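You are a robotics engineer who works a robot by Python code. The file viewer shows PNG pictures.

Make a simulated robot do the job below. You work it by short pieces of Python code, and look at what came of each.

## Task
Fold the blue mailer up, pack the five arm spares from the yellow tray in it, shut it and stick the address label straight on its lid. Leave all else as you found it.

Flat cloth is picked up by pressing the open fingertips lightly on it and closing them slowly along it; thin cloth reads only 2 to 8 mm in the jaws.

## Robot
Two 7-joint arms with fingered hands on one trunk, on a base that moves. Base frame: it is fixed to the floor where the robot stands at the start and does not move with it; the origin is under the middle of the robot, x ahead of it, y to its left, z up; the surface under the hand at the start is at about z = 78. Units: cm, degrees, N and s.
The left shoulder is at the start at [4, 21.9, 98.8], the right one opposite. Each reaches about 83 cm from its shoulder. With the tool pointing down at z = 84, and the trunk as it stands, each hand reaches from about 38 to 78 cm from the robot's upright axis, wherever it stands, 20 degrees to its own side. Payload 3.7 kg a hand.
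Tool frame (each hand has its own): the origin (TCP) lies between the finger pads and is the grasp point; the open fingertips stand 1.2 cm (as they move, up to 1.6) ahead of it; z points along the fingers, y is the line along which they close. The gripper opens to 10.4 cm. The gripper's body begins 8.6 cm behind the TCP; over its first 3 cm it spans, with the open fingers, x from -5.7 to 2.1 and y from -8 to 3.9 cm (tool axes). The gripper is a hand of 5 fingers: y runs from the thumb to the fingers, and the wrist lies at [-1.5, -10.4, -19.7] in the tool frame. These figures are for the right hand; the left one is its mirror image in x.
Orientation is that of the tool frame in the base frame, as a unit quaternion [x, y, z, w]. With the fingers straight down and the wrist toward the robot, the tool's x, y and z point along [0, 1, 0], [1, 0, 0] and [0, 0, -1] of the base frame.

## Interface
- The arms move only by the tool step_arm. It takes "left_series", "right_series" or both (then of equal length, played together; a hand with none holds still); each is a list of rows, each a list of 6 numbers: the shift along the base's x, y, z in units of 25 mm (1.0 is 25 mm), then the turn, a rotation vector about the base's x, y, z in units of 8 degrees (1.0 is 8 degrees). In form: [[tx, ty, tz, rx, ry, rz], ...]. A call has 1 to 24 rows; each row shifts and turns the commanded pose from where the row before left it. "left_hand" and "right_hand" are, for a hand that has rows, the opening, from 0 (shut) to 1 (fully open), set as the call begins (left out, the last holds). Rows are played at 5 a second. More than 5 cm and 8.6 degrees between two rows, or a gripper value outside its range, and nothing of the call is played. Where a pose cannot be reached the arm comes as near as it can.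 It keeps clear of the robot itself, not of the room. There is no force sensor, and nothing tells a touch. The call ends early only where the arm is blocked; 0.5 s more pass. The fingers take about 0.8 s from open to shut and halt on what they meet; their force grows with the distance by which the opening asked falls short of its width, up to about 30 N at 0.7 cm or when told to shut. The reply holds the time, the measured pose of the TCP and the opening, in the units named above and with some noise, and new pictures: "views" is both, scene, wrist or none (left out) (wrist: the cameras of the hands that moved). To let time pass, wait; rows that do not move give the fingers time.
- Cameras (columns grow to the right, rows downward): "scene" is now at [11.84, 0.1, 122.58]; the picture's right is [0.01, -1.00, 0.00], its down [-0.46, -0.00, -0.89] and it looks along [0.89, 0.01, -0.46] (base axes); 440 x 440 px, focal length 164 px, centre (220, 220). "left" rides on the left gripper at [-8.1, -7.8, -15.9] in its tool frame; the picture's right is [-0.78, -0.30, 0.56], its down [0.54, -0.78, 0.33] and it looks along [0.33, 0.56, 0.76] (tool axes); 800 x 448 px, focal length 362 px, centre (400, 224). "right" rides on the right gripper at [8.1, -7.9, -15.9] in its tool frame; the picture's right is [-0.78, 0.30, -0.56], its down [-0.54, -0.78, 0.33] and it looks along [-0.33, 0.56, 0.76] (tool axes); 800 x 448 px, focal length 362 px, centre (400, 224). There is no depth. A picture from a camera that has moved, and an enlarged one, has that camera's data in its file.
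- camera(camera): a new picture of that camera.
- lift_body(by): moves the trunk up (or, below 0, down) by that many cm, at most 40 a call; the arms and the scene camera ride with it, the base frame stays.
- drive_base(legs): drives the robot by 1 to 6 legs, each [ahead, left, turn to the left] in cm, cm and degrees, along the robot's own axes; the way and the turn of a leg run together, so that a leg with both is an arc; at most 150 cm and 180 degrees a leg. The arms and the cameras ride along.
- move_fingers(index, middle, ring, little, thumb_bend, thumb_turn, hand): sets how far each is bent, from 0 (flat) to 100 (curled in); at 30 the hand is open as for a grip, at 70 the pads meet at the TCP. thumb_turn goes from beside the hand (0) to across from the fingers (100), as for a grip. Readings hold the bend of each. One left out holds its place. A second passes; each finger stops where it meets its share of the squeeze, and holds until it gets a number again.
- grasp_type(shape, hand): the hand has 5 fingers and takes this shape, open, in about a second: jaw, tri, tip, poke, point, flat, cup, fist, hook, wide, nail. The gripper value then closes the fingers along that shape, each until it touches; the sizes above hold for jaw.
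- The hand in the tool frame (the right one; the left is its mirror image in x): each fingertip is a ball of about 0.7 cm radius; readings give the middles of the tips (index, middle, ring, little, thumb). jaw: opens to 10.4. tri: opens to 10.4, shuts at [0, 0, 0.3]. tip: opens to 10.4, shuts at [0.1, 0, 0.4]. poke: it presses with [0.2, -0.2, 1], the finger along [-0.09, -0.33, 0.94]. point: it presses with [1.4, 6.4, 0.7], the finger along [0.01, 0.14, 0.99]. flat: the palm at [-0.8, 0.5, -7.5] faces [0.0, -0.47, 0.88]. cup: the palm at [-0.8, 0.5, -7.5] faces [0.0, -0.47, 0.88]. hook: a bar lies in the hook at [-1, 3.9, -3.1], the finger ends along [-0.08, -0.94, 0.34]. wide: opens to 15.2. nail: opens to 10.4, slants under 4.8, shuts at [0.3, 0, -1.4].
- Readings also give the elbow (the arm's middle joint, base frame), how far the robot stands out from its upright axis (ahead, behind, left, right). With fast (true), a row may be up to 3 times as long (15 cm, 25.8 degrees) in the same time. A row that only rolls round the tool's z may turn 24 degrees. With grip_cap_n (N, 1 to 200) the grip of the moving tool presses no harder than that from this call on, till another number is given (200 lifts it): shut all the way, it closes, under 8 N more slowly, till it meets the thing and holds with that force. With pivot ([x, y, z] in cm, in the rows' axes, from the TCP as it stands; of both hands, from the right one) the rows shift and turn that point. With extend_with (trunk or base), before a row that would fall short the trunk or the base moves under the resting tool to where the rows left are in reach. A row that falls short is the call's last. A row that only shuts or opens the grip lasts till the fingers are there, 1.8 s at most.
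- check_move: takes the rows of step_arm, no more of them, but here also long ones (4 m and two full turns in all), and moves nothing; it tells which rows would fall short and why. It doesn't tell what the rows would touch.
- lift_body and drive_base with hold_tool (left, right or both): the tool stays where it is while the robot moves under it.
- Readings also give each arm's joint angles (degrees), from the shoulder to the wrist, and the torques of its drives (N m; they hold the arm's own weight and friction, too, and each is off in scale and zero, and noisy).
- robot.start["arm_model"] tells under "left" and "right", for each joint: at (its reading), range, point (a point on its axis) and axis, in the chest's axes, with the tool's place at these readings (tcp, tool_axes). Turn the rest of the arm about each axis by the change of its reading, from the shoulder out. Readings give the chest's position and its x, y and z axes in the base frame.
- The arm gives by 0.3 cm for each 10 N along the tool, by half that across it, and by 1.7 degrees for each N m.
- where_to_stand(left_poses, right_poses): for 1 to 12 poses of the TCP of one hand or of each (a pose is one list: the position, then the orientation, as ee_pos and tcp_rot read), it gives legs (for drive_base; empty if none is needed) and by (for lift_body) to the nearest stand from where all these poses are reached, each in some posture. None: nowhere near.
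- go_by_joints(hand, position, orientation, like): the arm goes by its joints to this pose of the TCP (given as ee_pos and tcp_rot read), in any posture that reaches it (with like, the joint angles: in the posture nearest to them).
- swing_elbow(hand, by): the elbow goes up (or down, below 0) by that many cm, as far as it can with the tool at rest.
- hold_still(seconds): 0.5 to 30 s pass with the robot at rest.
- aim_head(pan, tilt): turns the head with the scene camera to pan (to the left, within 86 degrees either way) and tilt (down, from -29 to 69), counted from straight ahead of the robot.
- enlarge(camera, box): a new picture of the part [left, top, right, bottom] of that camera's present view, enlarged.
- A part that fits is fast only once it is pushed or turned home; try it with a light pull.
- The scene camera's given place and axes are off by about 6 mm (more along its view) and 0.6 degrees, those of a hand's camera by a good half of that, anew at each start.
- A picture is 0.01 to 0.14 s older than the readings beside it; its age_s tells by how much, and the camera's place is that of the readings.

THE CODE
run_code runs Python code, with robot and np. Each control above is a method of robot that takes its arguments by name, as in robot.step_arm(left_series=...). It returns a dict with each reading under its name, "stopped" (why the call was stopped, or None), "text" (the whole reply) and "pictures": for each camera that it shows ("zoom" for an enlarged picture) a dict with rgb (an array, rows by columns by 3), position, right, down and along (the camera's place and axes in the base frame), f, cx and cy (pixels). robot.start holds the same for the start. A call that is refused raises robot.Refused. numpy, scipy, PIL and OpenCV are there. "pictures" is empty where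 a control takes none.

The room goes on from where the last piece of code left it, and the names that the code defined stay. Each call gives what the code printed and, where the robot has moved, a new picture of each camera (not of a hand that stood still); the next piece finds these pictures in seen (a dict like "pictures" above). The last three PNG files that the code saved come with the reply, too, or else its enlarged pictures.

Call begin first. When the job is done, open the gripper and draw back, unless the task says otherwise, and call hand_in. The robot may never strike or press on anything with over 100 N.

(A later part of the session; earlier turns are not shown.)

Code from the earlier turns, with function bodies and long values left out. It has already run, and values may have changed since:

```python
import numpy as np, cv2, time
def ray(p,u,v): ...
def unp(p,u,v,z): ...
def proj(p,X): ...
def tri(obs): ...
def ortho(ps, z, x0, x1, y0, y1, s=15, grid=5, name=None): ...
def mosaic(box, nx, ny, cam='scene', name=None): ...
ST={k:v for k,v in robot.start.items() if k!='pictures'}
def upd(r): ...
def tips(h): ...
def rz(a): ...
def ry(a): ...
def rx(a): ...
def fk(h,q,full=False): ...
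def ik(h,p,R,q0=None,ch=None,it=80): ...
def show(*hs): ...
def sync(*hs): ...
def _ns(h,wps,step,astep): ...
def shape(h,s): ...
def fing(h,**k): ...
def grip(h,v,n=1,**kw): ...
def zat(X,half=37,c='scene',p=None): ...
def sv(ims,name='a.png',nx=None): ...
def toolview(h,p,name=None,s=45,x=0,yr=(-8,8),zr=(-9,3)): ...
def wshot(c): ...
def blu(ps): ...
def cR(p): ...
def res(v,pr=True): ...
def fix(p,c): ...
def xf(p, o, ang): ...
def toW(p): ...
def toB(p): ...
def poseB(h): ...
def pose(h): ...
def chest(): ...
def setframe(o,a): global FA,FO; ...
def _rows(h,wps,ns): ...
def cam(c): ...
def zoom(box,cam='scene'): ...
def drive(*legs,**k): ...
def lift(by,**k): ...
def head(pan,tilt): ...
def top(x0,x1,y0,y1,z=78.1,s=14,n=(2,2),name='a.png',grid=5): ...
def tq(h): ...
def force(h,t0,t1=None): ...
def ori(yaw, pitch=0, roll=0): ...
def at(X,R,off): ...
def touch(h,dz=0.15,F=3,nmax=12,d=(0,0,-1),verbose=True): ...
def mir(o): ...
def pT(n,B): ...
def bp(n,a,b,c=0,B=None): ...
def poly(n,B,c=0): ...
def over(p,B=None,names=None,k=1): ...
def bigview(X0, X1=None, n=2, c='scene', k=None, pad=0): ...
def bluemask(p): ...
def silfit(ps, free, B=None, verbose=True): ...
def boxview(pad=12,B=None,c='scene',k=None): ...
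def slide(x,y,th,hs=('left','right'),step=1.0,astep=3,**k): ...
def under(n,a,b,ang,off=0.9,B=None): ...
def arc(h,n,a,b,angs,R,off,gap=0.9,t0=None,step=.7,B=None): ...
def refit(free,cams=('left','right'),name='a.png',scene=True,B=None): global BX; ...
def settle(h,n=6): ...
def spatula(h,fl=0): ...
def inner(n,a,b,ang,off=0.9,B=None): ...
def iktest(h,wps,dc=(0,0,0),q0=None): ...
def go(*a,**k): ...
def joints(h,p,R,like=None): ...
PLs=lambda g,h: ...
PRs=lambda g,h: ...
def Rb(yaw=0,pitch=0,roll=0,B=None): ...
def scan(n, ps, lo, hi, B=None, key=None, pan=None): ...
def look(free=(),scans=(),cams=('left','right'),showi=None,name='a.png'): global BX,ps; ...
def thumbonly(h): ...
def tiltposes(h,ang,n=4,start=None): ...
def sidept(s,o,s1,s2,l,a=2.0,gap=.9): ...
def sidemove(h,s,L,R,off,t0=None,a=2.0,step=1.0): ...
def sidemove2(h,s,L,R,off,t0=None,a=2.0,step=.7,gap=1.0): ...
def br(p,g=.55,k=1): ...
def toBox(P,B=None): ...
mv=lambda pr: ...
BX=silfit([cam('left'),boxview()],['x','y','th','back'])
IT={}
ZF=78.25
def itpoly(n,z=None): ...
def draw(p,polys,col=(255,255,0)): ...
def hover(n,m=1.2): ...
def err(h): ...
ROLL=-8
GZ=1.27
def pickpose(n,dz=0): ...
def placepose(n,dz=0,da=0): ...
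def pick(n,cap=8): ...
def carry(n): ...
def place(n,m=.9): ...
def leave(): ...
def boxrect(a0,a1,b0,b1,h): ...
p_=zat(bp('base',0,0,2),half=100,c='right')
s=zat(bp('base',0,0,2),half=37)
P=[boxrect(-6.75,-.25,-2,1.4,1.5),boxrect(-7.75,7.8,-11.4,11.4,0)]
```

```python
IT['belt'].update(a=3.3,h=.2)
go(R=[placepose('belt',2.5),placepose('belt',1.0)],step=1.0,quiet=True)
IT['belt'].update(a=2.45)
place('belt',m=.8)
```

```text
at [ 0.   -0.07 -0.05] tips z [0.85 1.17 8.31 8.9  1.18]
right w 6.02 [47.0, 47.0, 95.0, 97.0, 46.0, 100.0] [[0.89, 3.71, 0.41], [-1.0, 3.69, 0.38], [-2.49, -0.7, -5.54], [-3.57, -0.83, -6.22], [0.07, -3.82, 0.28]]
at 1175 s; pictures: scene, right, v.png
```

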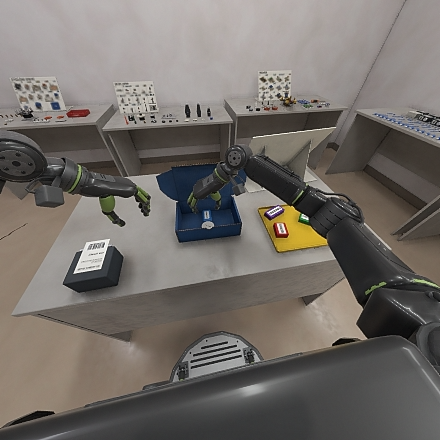

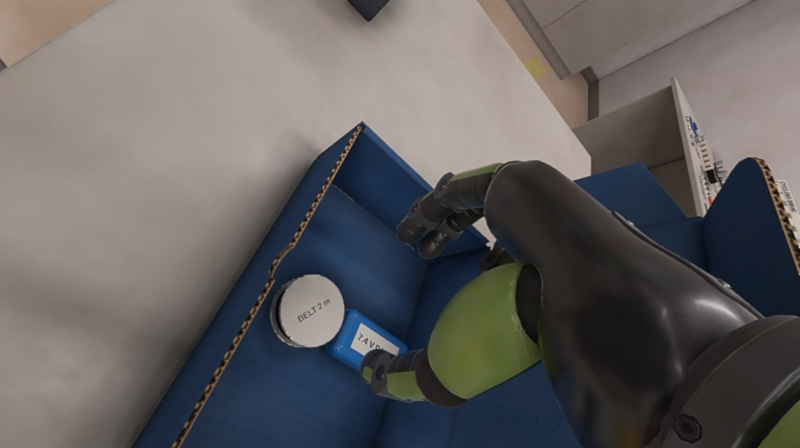

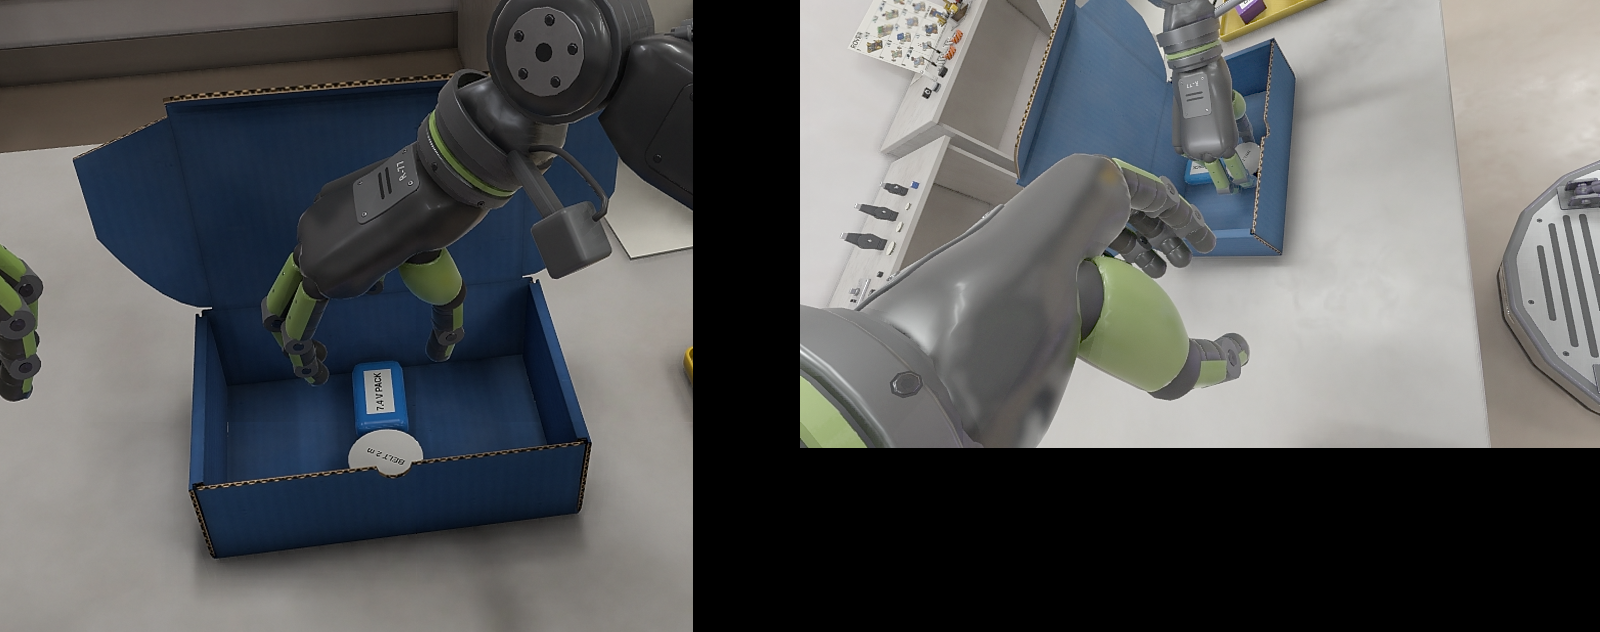

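```python
leave();head(-30,45)
IT['fingers'].update(off=.6,a=-2.8,b=-5.9)
hover('fingers',m=1.0)
```

```text
right at [ 24.81 -34.28  83.95] err [-0.16 -0.17 -0.07] aerr [0.1 0.2 0.5] w 4.8
at 1182 s; pictures: scene, right, v.png
```

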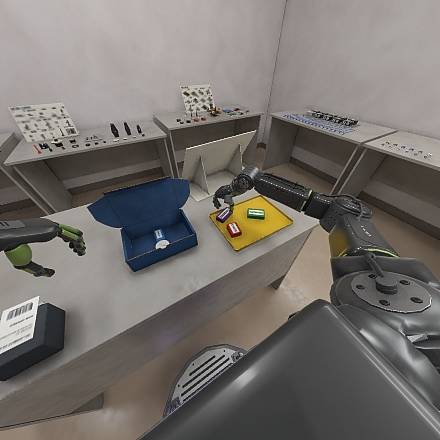

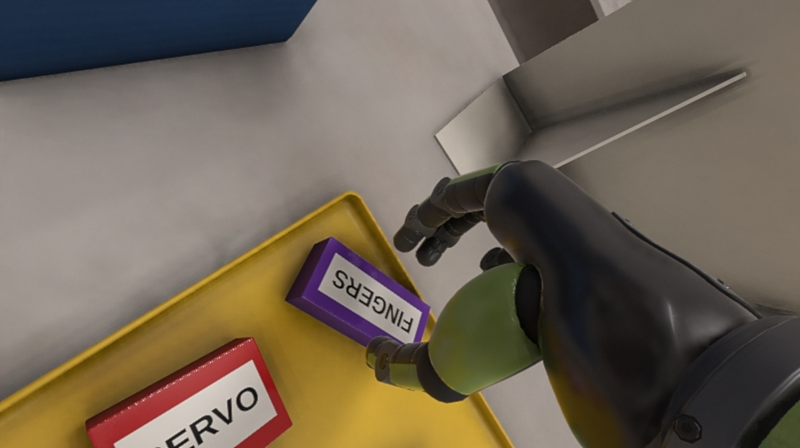

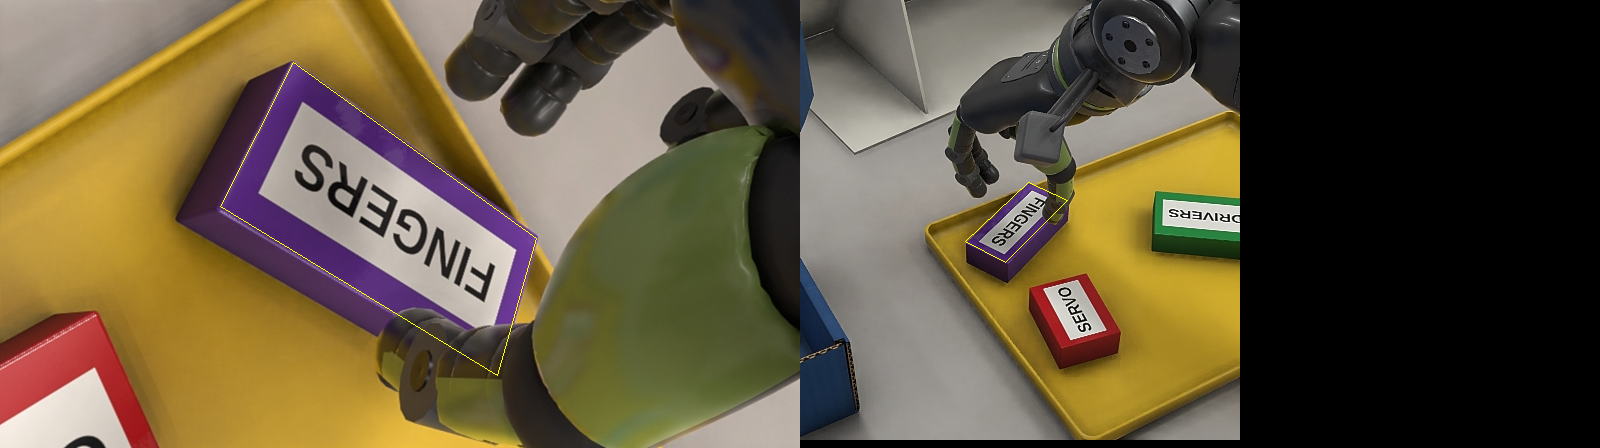

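```python
pick('fingers')
```

```text
at [-0.02  0.13  0.23] tips z [0.99 1.2  7.33 8.14 1.16]
right w 3.42 [58.0, 58.0, 97.0, 98.0, 55.0, 100.0] [[0.9, 2.33, 0.45], [-0.75, 2.3, 0.44], [-2.49, -0.78, -5.77], [-3.54, -0.75, -6.41], [-0.03, -2.74, 0.26]]
w 3.38
at 1186 s; pictures: scene, right, v.png
```

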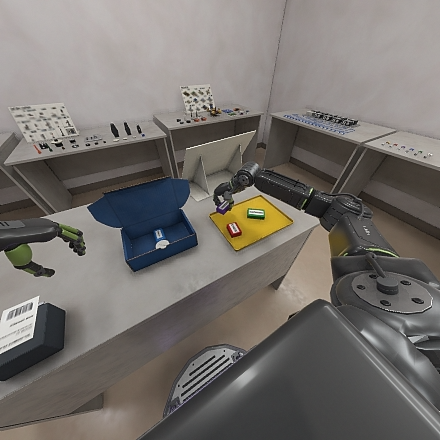

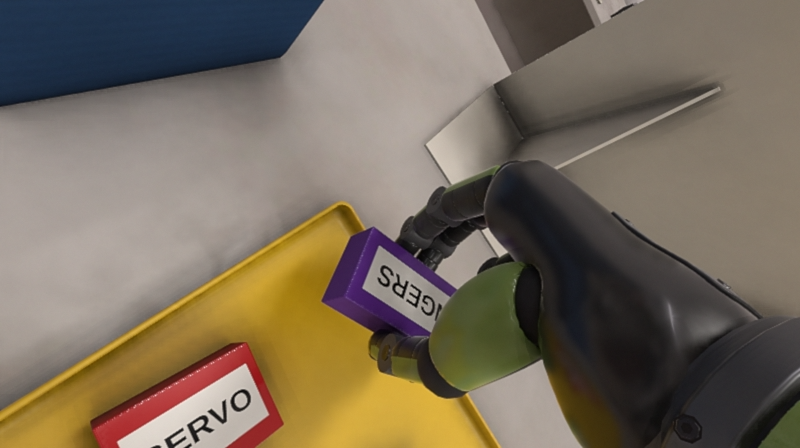

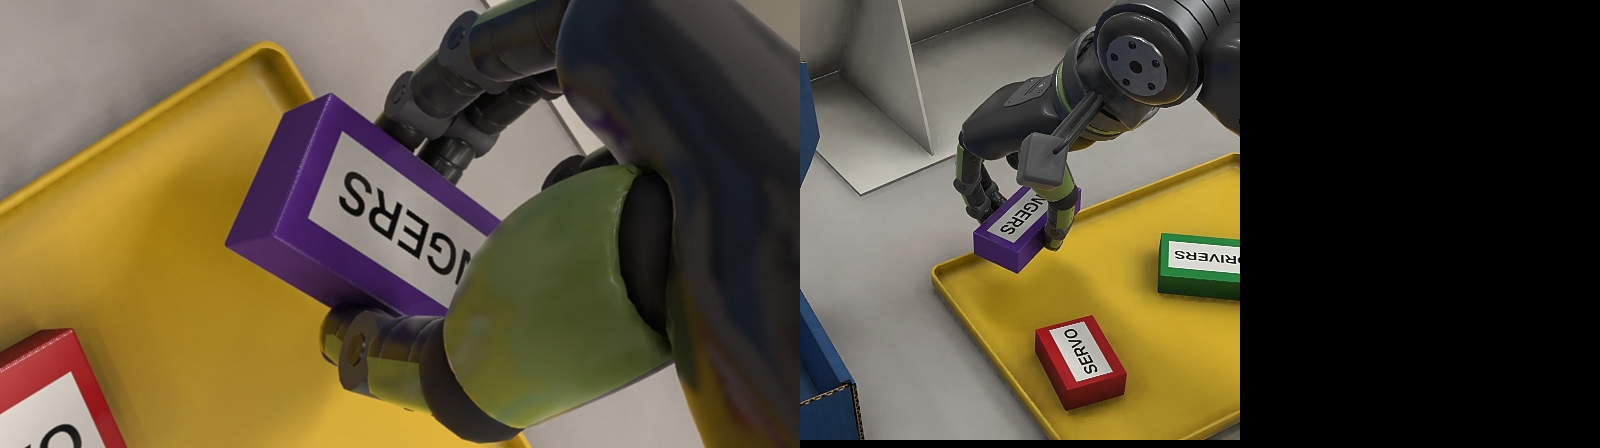

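```python
head(-5,48)
IT['fingers'].update(b=-5.6,h=.15)
carry('fingers')
```

```text
right at [23.26  1.19 82.64] err [ 0.09 -0.08 -0.23] aerr [-0.2  0.3  0.3] w 3.31
w 3.31
at 1194 s; pictures: scene, right, v.png
```

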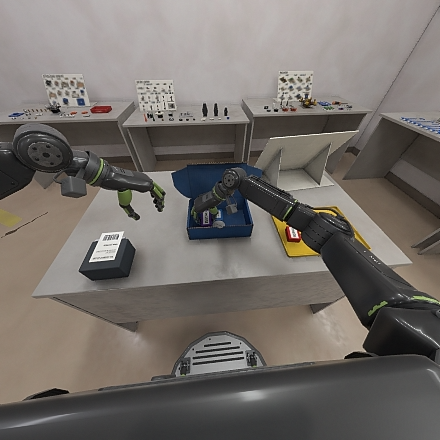

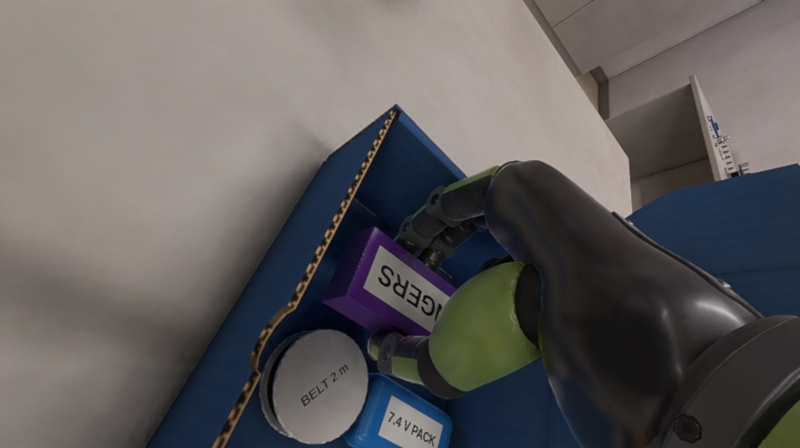

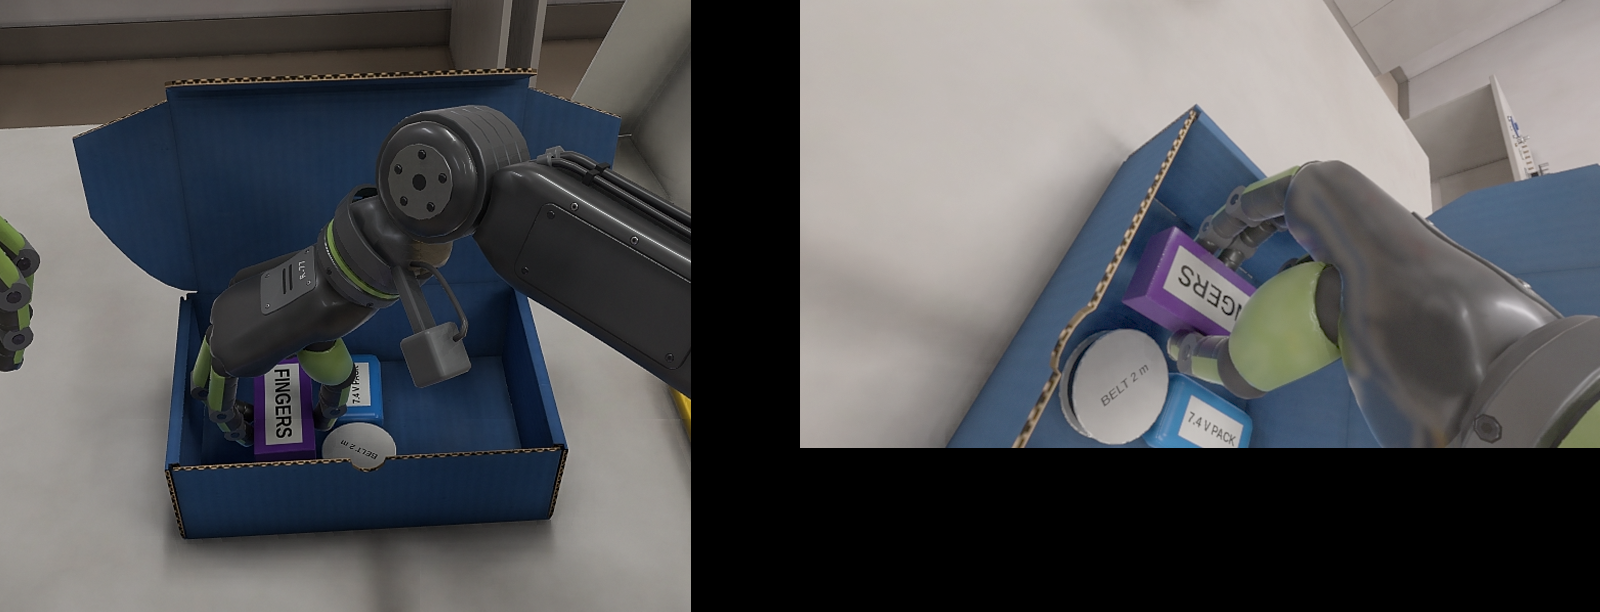

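```python
IT['fingers'].update(b=-5.85,a=-2.6)
go(R=placepose('fingers',2.6),step=1.2,quiet=True)
place('fingers',m=.6)
```

```text
at [ 0.13 -0.08  0.19] tips z [1.07 1.31 8.61 9.03 1.35]
right w 4.37 [53.0, 54.0, 100.0, 100.0, 51.0, 100.0] [[0.95, 2.75, 0.36], [-0.92, 2.92, 0.37], [-2.49, -0.43, -6.71], [-3.66, -0.5, -6.97], [0.03, -3.25, 0.28]]
at 1201 s; pictures: scene, right, v.png
```

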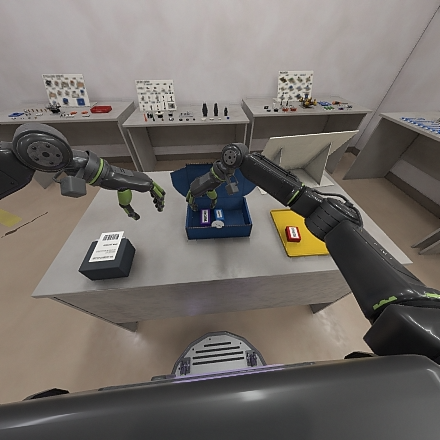

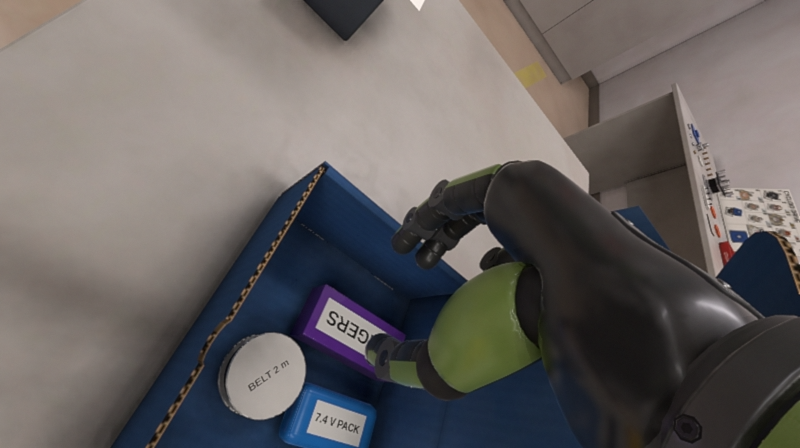

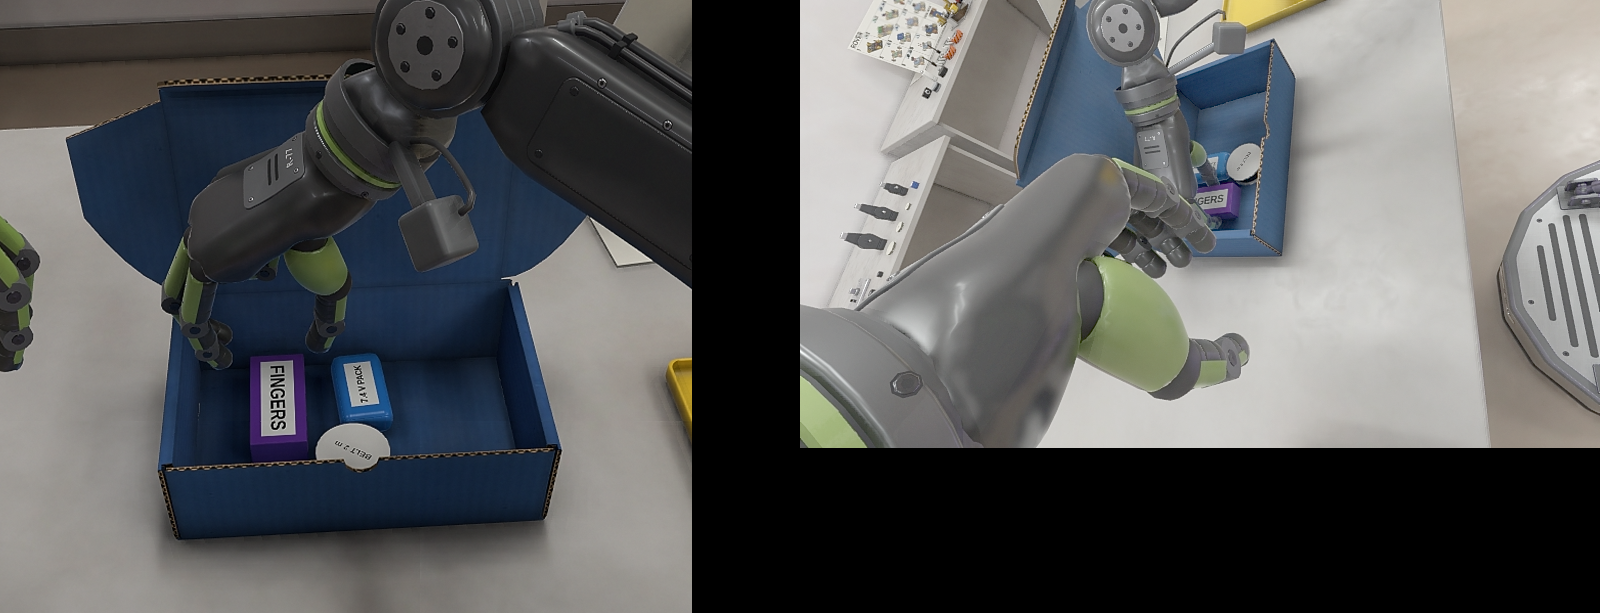

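```python
leave();head(-32,45)
I=IT['drivers'];I.update(L=5.13,W=7.95,psi=51.4,off=0.0,a=-.3,b=5.5,yaw=0)
def placepose(n,dz=0,da=0):
    I=IT[n];yw=I.get('yaw',90);R=Rb(yw,0,ROLL);u=rz(BX['th']+180+yw)@[0,1,0]
    p=bp('base',I['a']+da,I['b'])+u*I['off'];p[2]=ZF+GZ+I['h']+dz
    return (p,R)
hover('drivers',m=1.2)
```

```text
right at [ 18.49 -47.74  83.76] err [ 0.09  0.14 -0.26] aerr [-0.1  0.1  0.2] w 9.31
at 1209 s; pictures: scene, right, v.png
```

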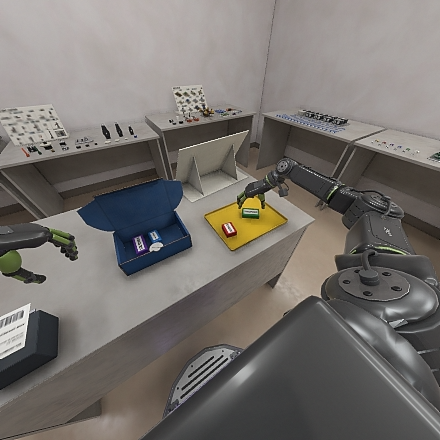

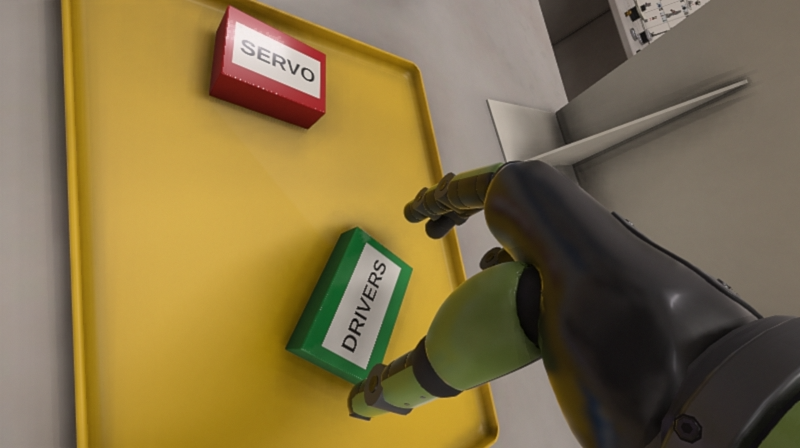

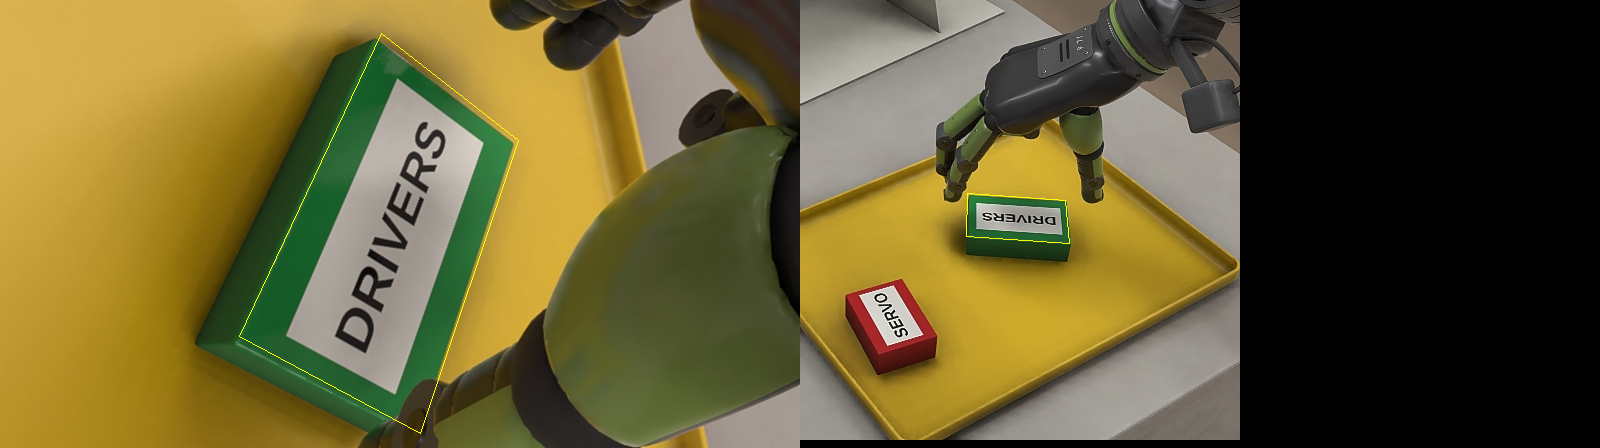

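```python
pick('drivers')
pb=boxview(k=6);ortho([pb],80.2,14,36,-19,10,s=25,grid=2,name='a.png')
look(free=('x','y','th','back','tuck'),cams=(),name='b.png')
iktest('right',[placepose('drivers',10),placepose('drivers')])
```

```text
at [ 0.07 -0.09  0.13] tips z [0.94 1.14 7.21 8.04 1.12]
right w 7.79 [41.0, 41.0, 98.0, 100.0, 39.0, 99.0] [[0.85, 4.39, 0.36], [-0.91, 4.39, 0.44], [-2.48, -0.71, -6.01], [-3.61, -0.77, -6.74], [0.05, -4.77, 0.27]]
w 7.78
{'x': 24.46, 'y': -3.96, 'th': -181.53, 'back': 84.28, 'tuck': 70.2}
  e 0.00 [ 70  21 -63  90  34 -95  53] elb [ -1. -32. 101.] wr [ 14.  -8. 109.]
  e 0.00 [ 61  21 -68  87  27 -85  56] elb [ -3. -32.  96.] wr [14. -8. 99.]
at 1214 s; pictures: scene, right, v.png, a.png, b.png
```

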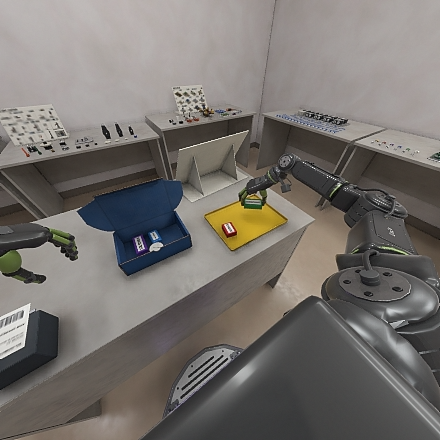

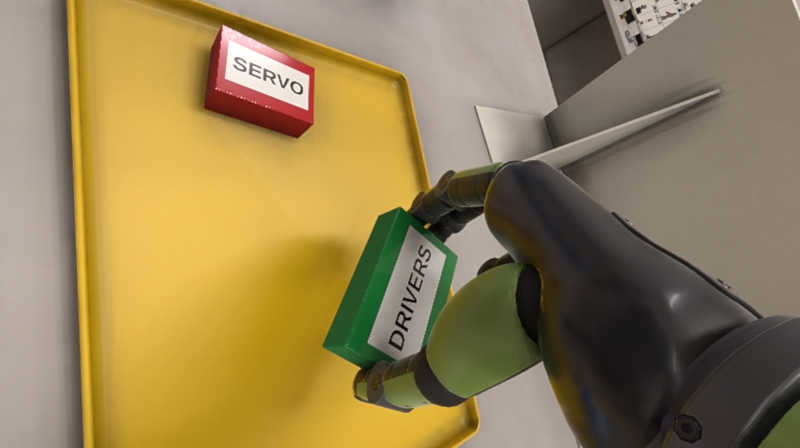

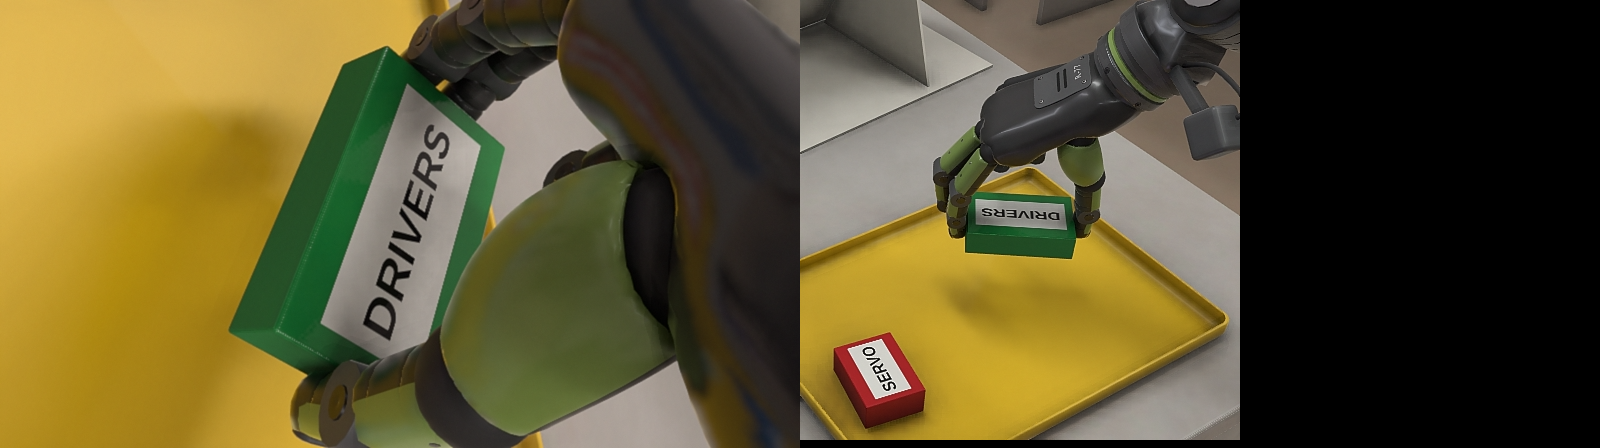

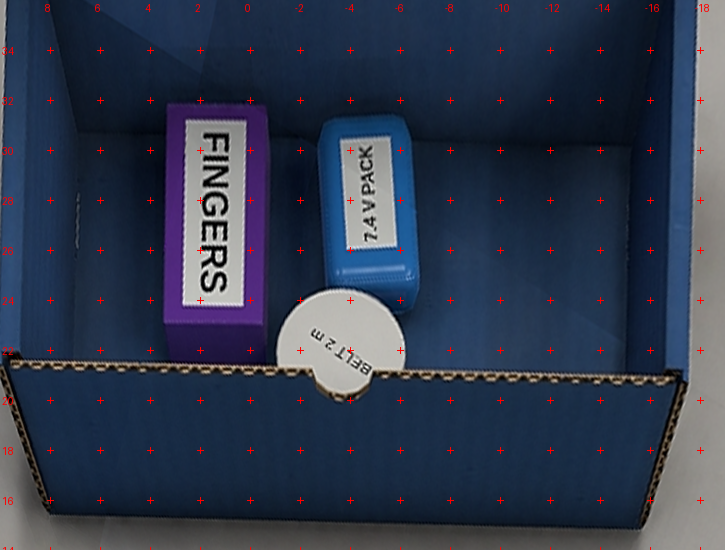

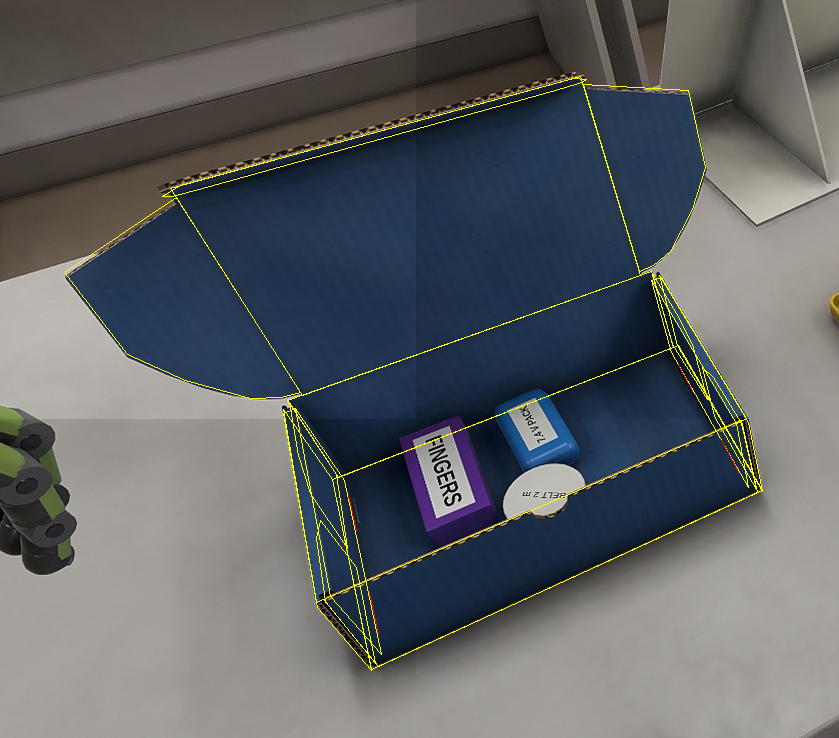

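```python
BX['tuck']=65;head(-8,48)
I=IT['drivers'];I.update(a=.2,b=5.8,h=.1)
p=pose('right')[0];q,R=placepose('drivers');q[2]=90
go(R=[(np.array([p[0],p[1],90.]),None),((18,-28,91),ori(25,0,ROLL)),(q,R)],step=2.5,astep=6,quiet=True)
go(R=placepose('drivers',3.2),step=1.2);print(ST['right_grip_width'])
sv([boxview(),br(cam('left'))],'v.png',2)
```

```text
right at [23.93 -9.82 82.52] err [-0.17 -0.07 -0.3 ] aerr [-0.   0.1  0.4] w 8.02
8.02
at 1222 s; pictures: scene, right, v.png
```

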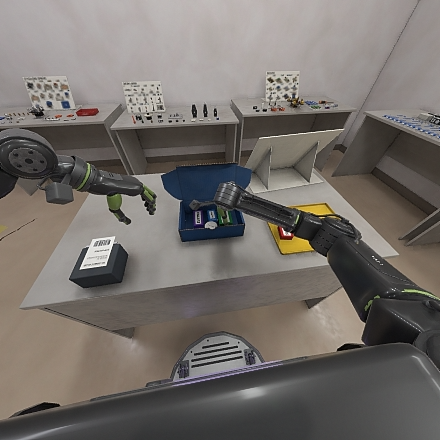

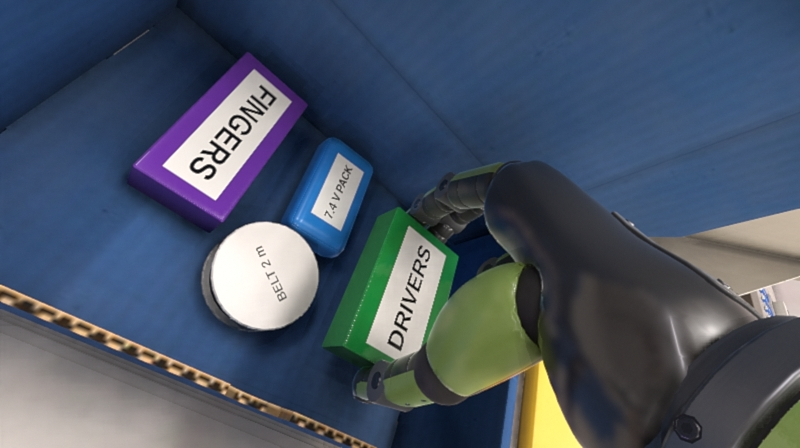

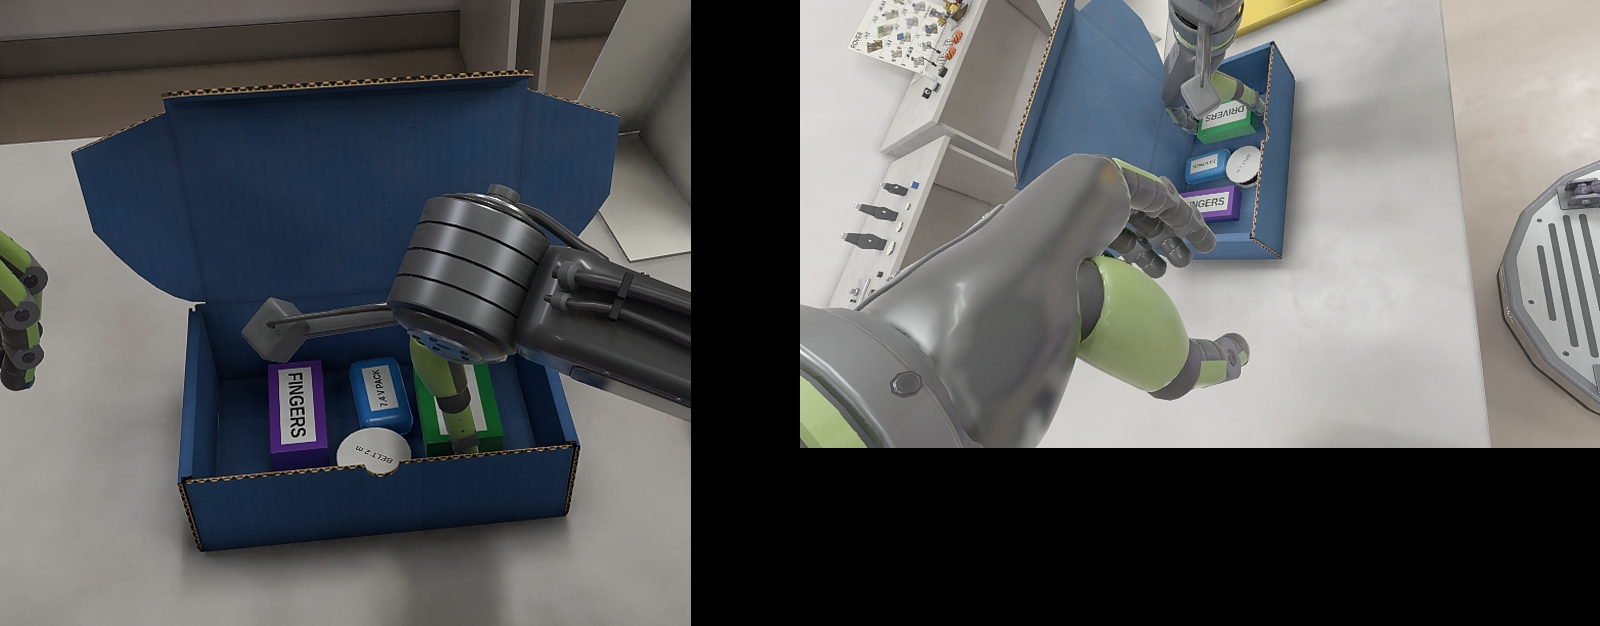

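```python
def place(n,m=.9):
    I=IT[n];p,R=placepose(n)
    go(R=(p+[0,0,.7]-err('right'),R),step=.8,quiet=True);e=err('right')
    go(R=(p+[0,0,.08]-e,R),step=.5,quiet=True);print('at',pose('right')[0]-p,'tips z',tips('right')[:,2]-ZF)
    grip('right',(I['W']+m)/10.4,3)
    da=max(0,1.5-(I['a']+I['off'])) if I.get('yaw',90)>45 else 0;q,_=placepose(n,0,da);q[2]=90.5;q2=q.copy();q2[2]=p[2]+3.4
    go(R=[(p+[0,0,2.6],R),(q2,R),(q,R)],step=1.5,quiet=True)
    sv([boxview(),br(cam('left'))],'v.png',2)
I.update(a=-.2)
go(R=placepose('drivers',.9),step=1.0,quiet=True)
I.update(b=4.9)
place('drivers',m=.9)
```

```text
at [0.06 0.04 0.07] tips z [0.96 1.12 8.34 9.01 1.09]
right w 8.84 [36.0, 36.0, 95.0, 97.0, 36.0, 98.0] [[0.84, 5.07, 0.4], [-0.89, 5.03, 0.35], [-2.49, -0.68, -5.6], [-3.68, -0.79, -6.38], [-0.03, -5.23, 0.26]]
at 1228 s; pictures: scene, right, v.png
```

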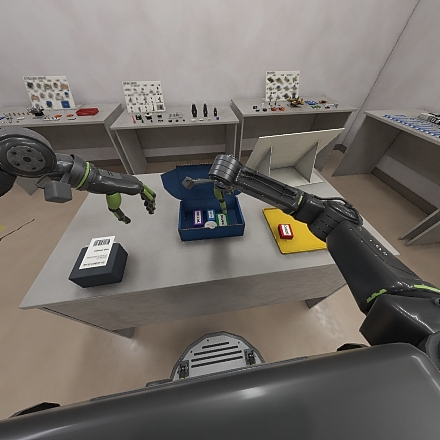

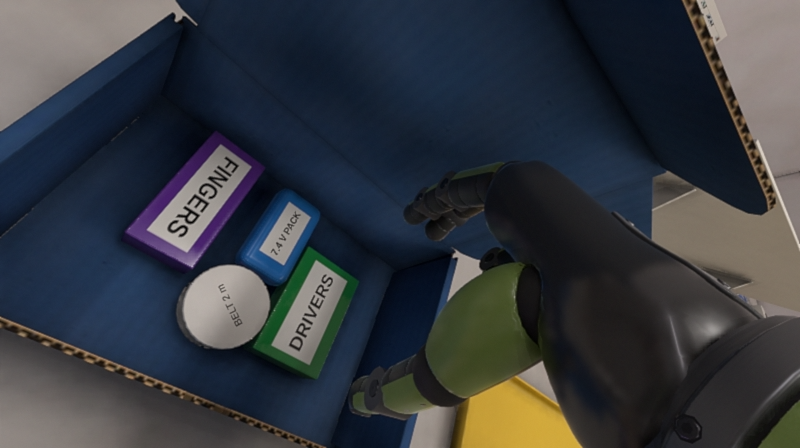

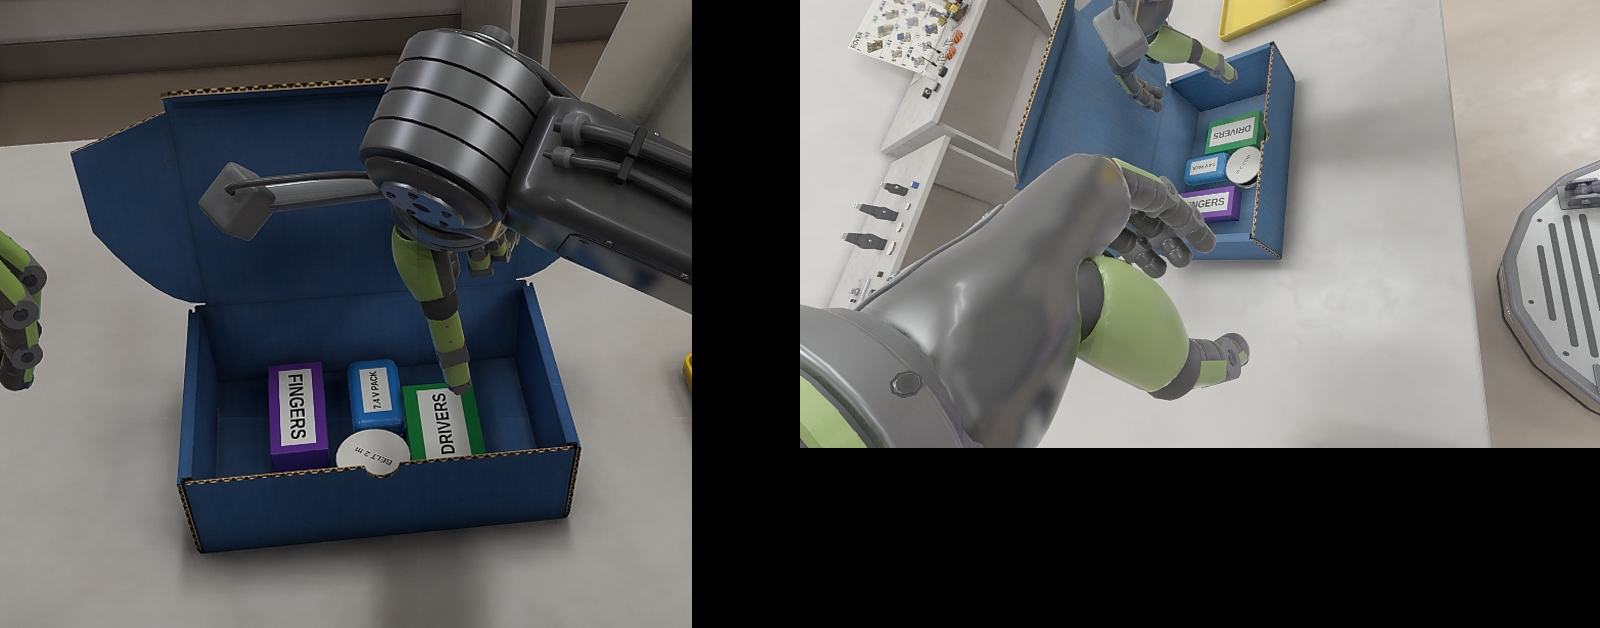

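```python
go(R=[((20,-18,92),ori(20,0,ROLL)),((16,-30,92),ori(55,0,ROLL))],step=3,astep=7,quiet=True);head(-25,45)
IT['servo'].update(off=0,a=-.4,b=4.6,h=2.05)
hover('servo',m=1.1)
```

```text
right at [ 14.94 -33.12  83.68] err [-0.15  0.01 -0.34] aerr [-0.   0.1  0.3] w 5.65
at 1234 s; pictures: scene, right, v.png
```

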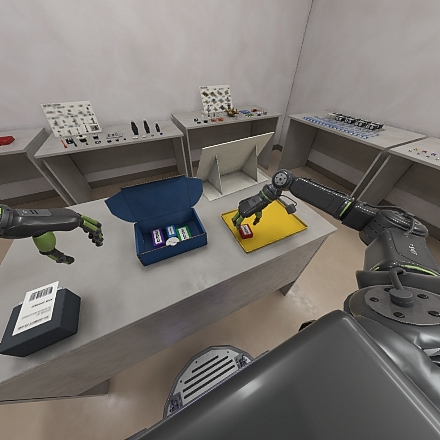

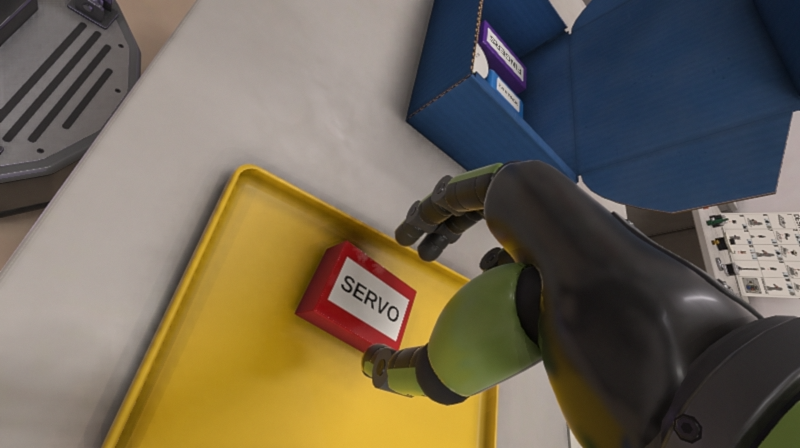

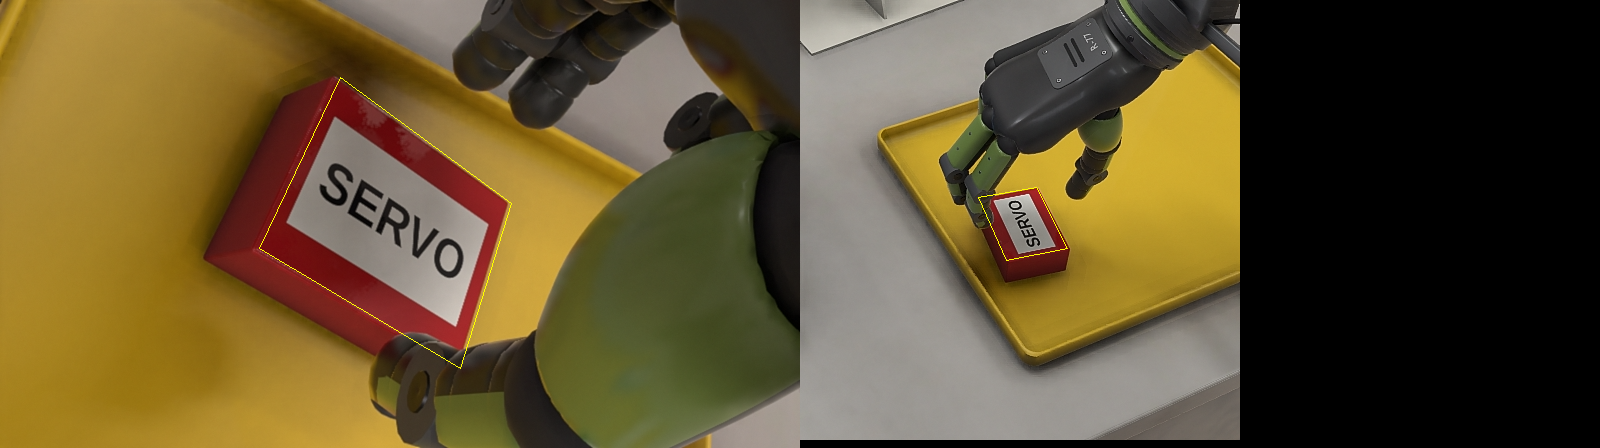

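```python
GZ=1.4
pick('servo')
if ST['right_grip_width']>3.5:
    head(-5,48);carry('servo')
```

```text
at [-0.09 -0.06  0.09] tips z [1.06 1.22 7.31 8.09 1.23]
right w 4.16 [55.0, 55.0, 100.0, 100.0, 54.0, 100.0] [[0.92, 2.72, 0.36], [-0.97, 2.63, 0.49], [-2.44, -0.7, -6.27], [-3.61, -0.71, -6.75], [0.0, -3.05, 0.26]]
w 4.16
right at [22.97 -8.56 84.7 ] err [ 0.13 -0.04 -0.2 ] aerr [-0.3 -0.1  0.2] w 4.16
w 4.16
at 1245 s; pictures: scene, right, v.png
```

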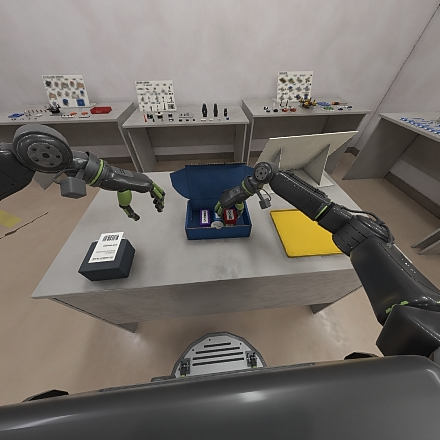

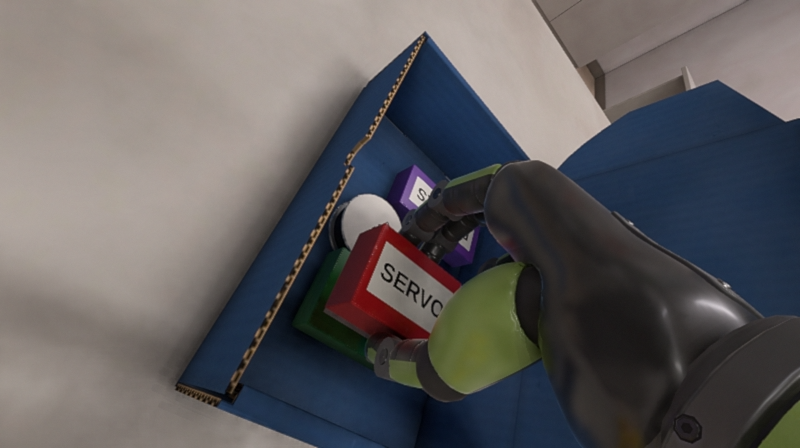

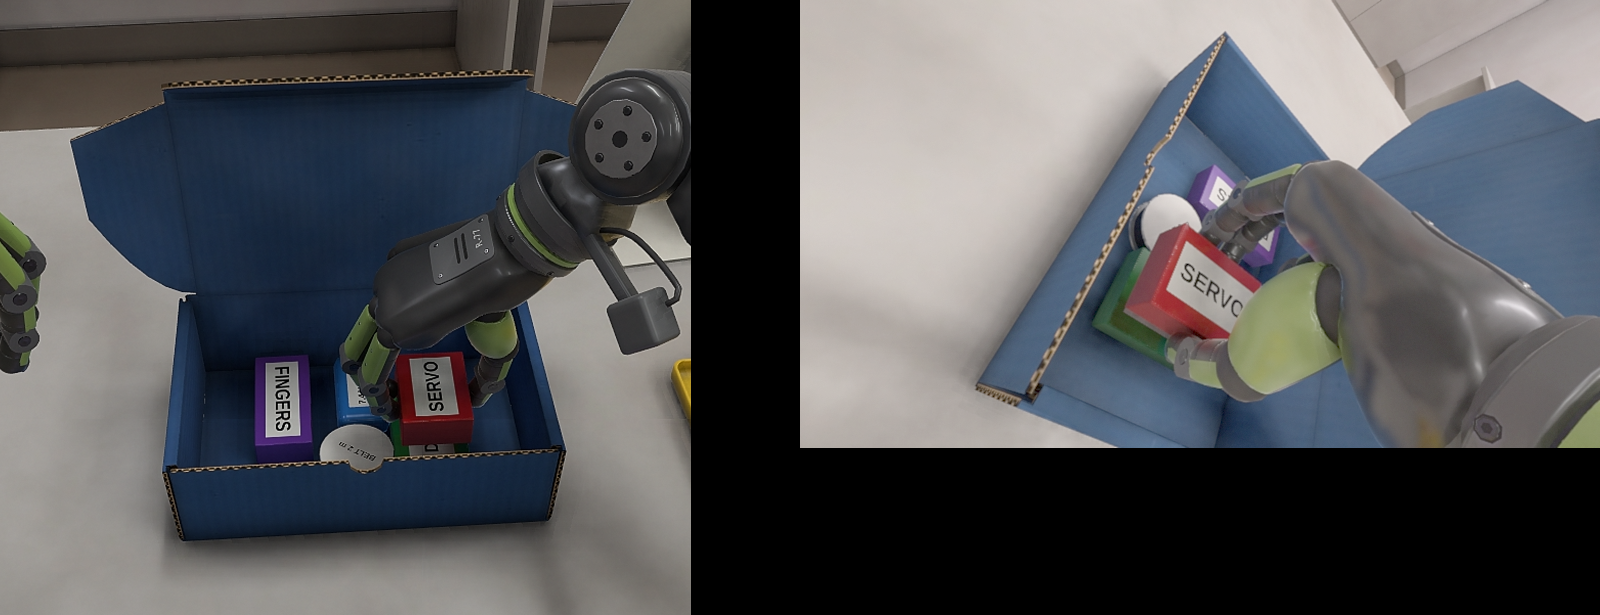

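```python
place('servo',m=1.0)
go(R=[((17,-18,94),ori(65,0,0)),((12,-24,98),ori(55,0,0))],step=3,astep=7,quiet=True)
head(0,50)
look(free=('x','y','th','back','tuck'),cams=('left','right'),name='b.png')
sv([boxview()],'v.png',1)
```

```text
at [ 0.2   0.03 -0.01] tips z [ 2.94  3.13 10.37 10.98  3.16]
right w 5.5 [49.0, 49.0, 95.0, 96.0, 49.0, 100.0] [[0.79, 3.37, 0.34], [-0.75, 3.49, 0.41], [-2.46, -0.7, -5.61], [-3.54, -0.73, -6.22], [-0.01, -3.55, 0.27]]
{'x': 24.51, 'y': -3.88, 'th': -181.56, 'back': 84.37, 'tuck': 66.97}
at 1254 s; pictures: scene, right, b.png, v.png
```

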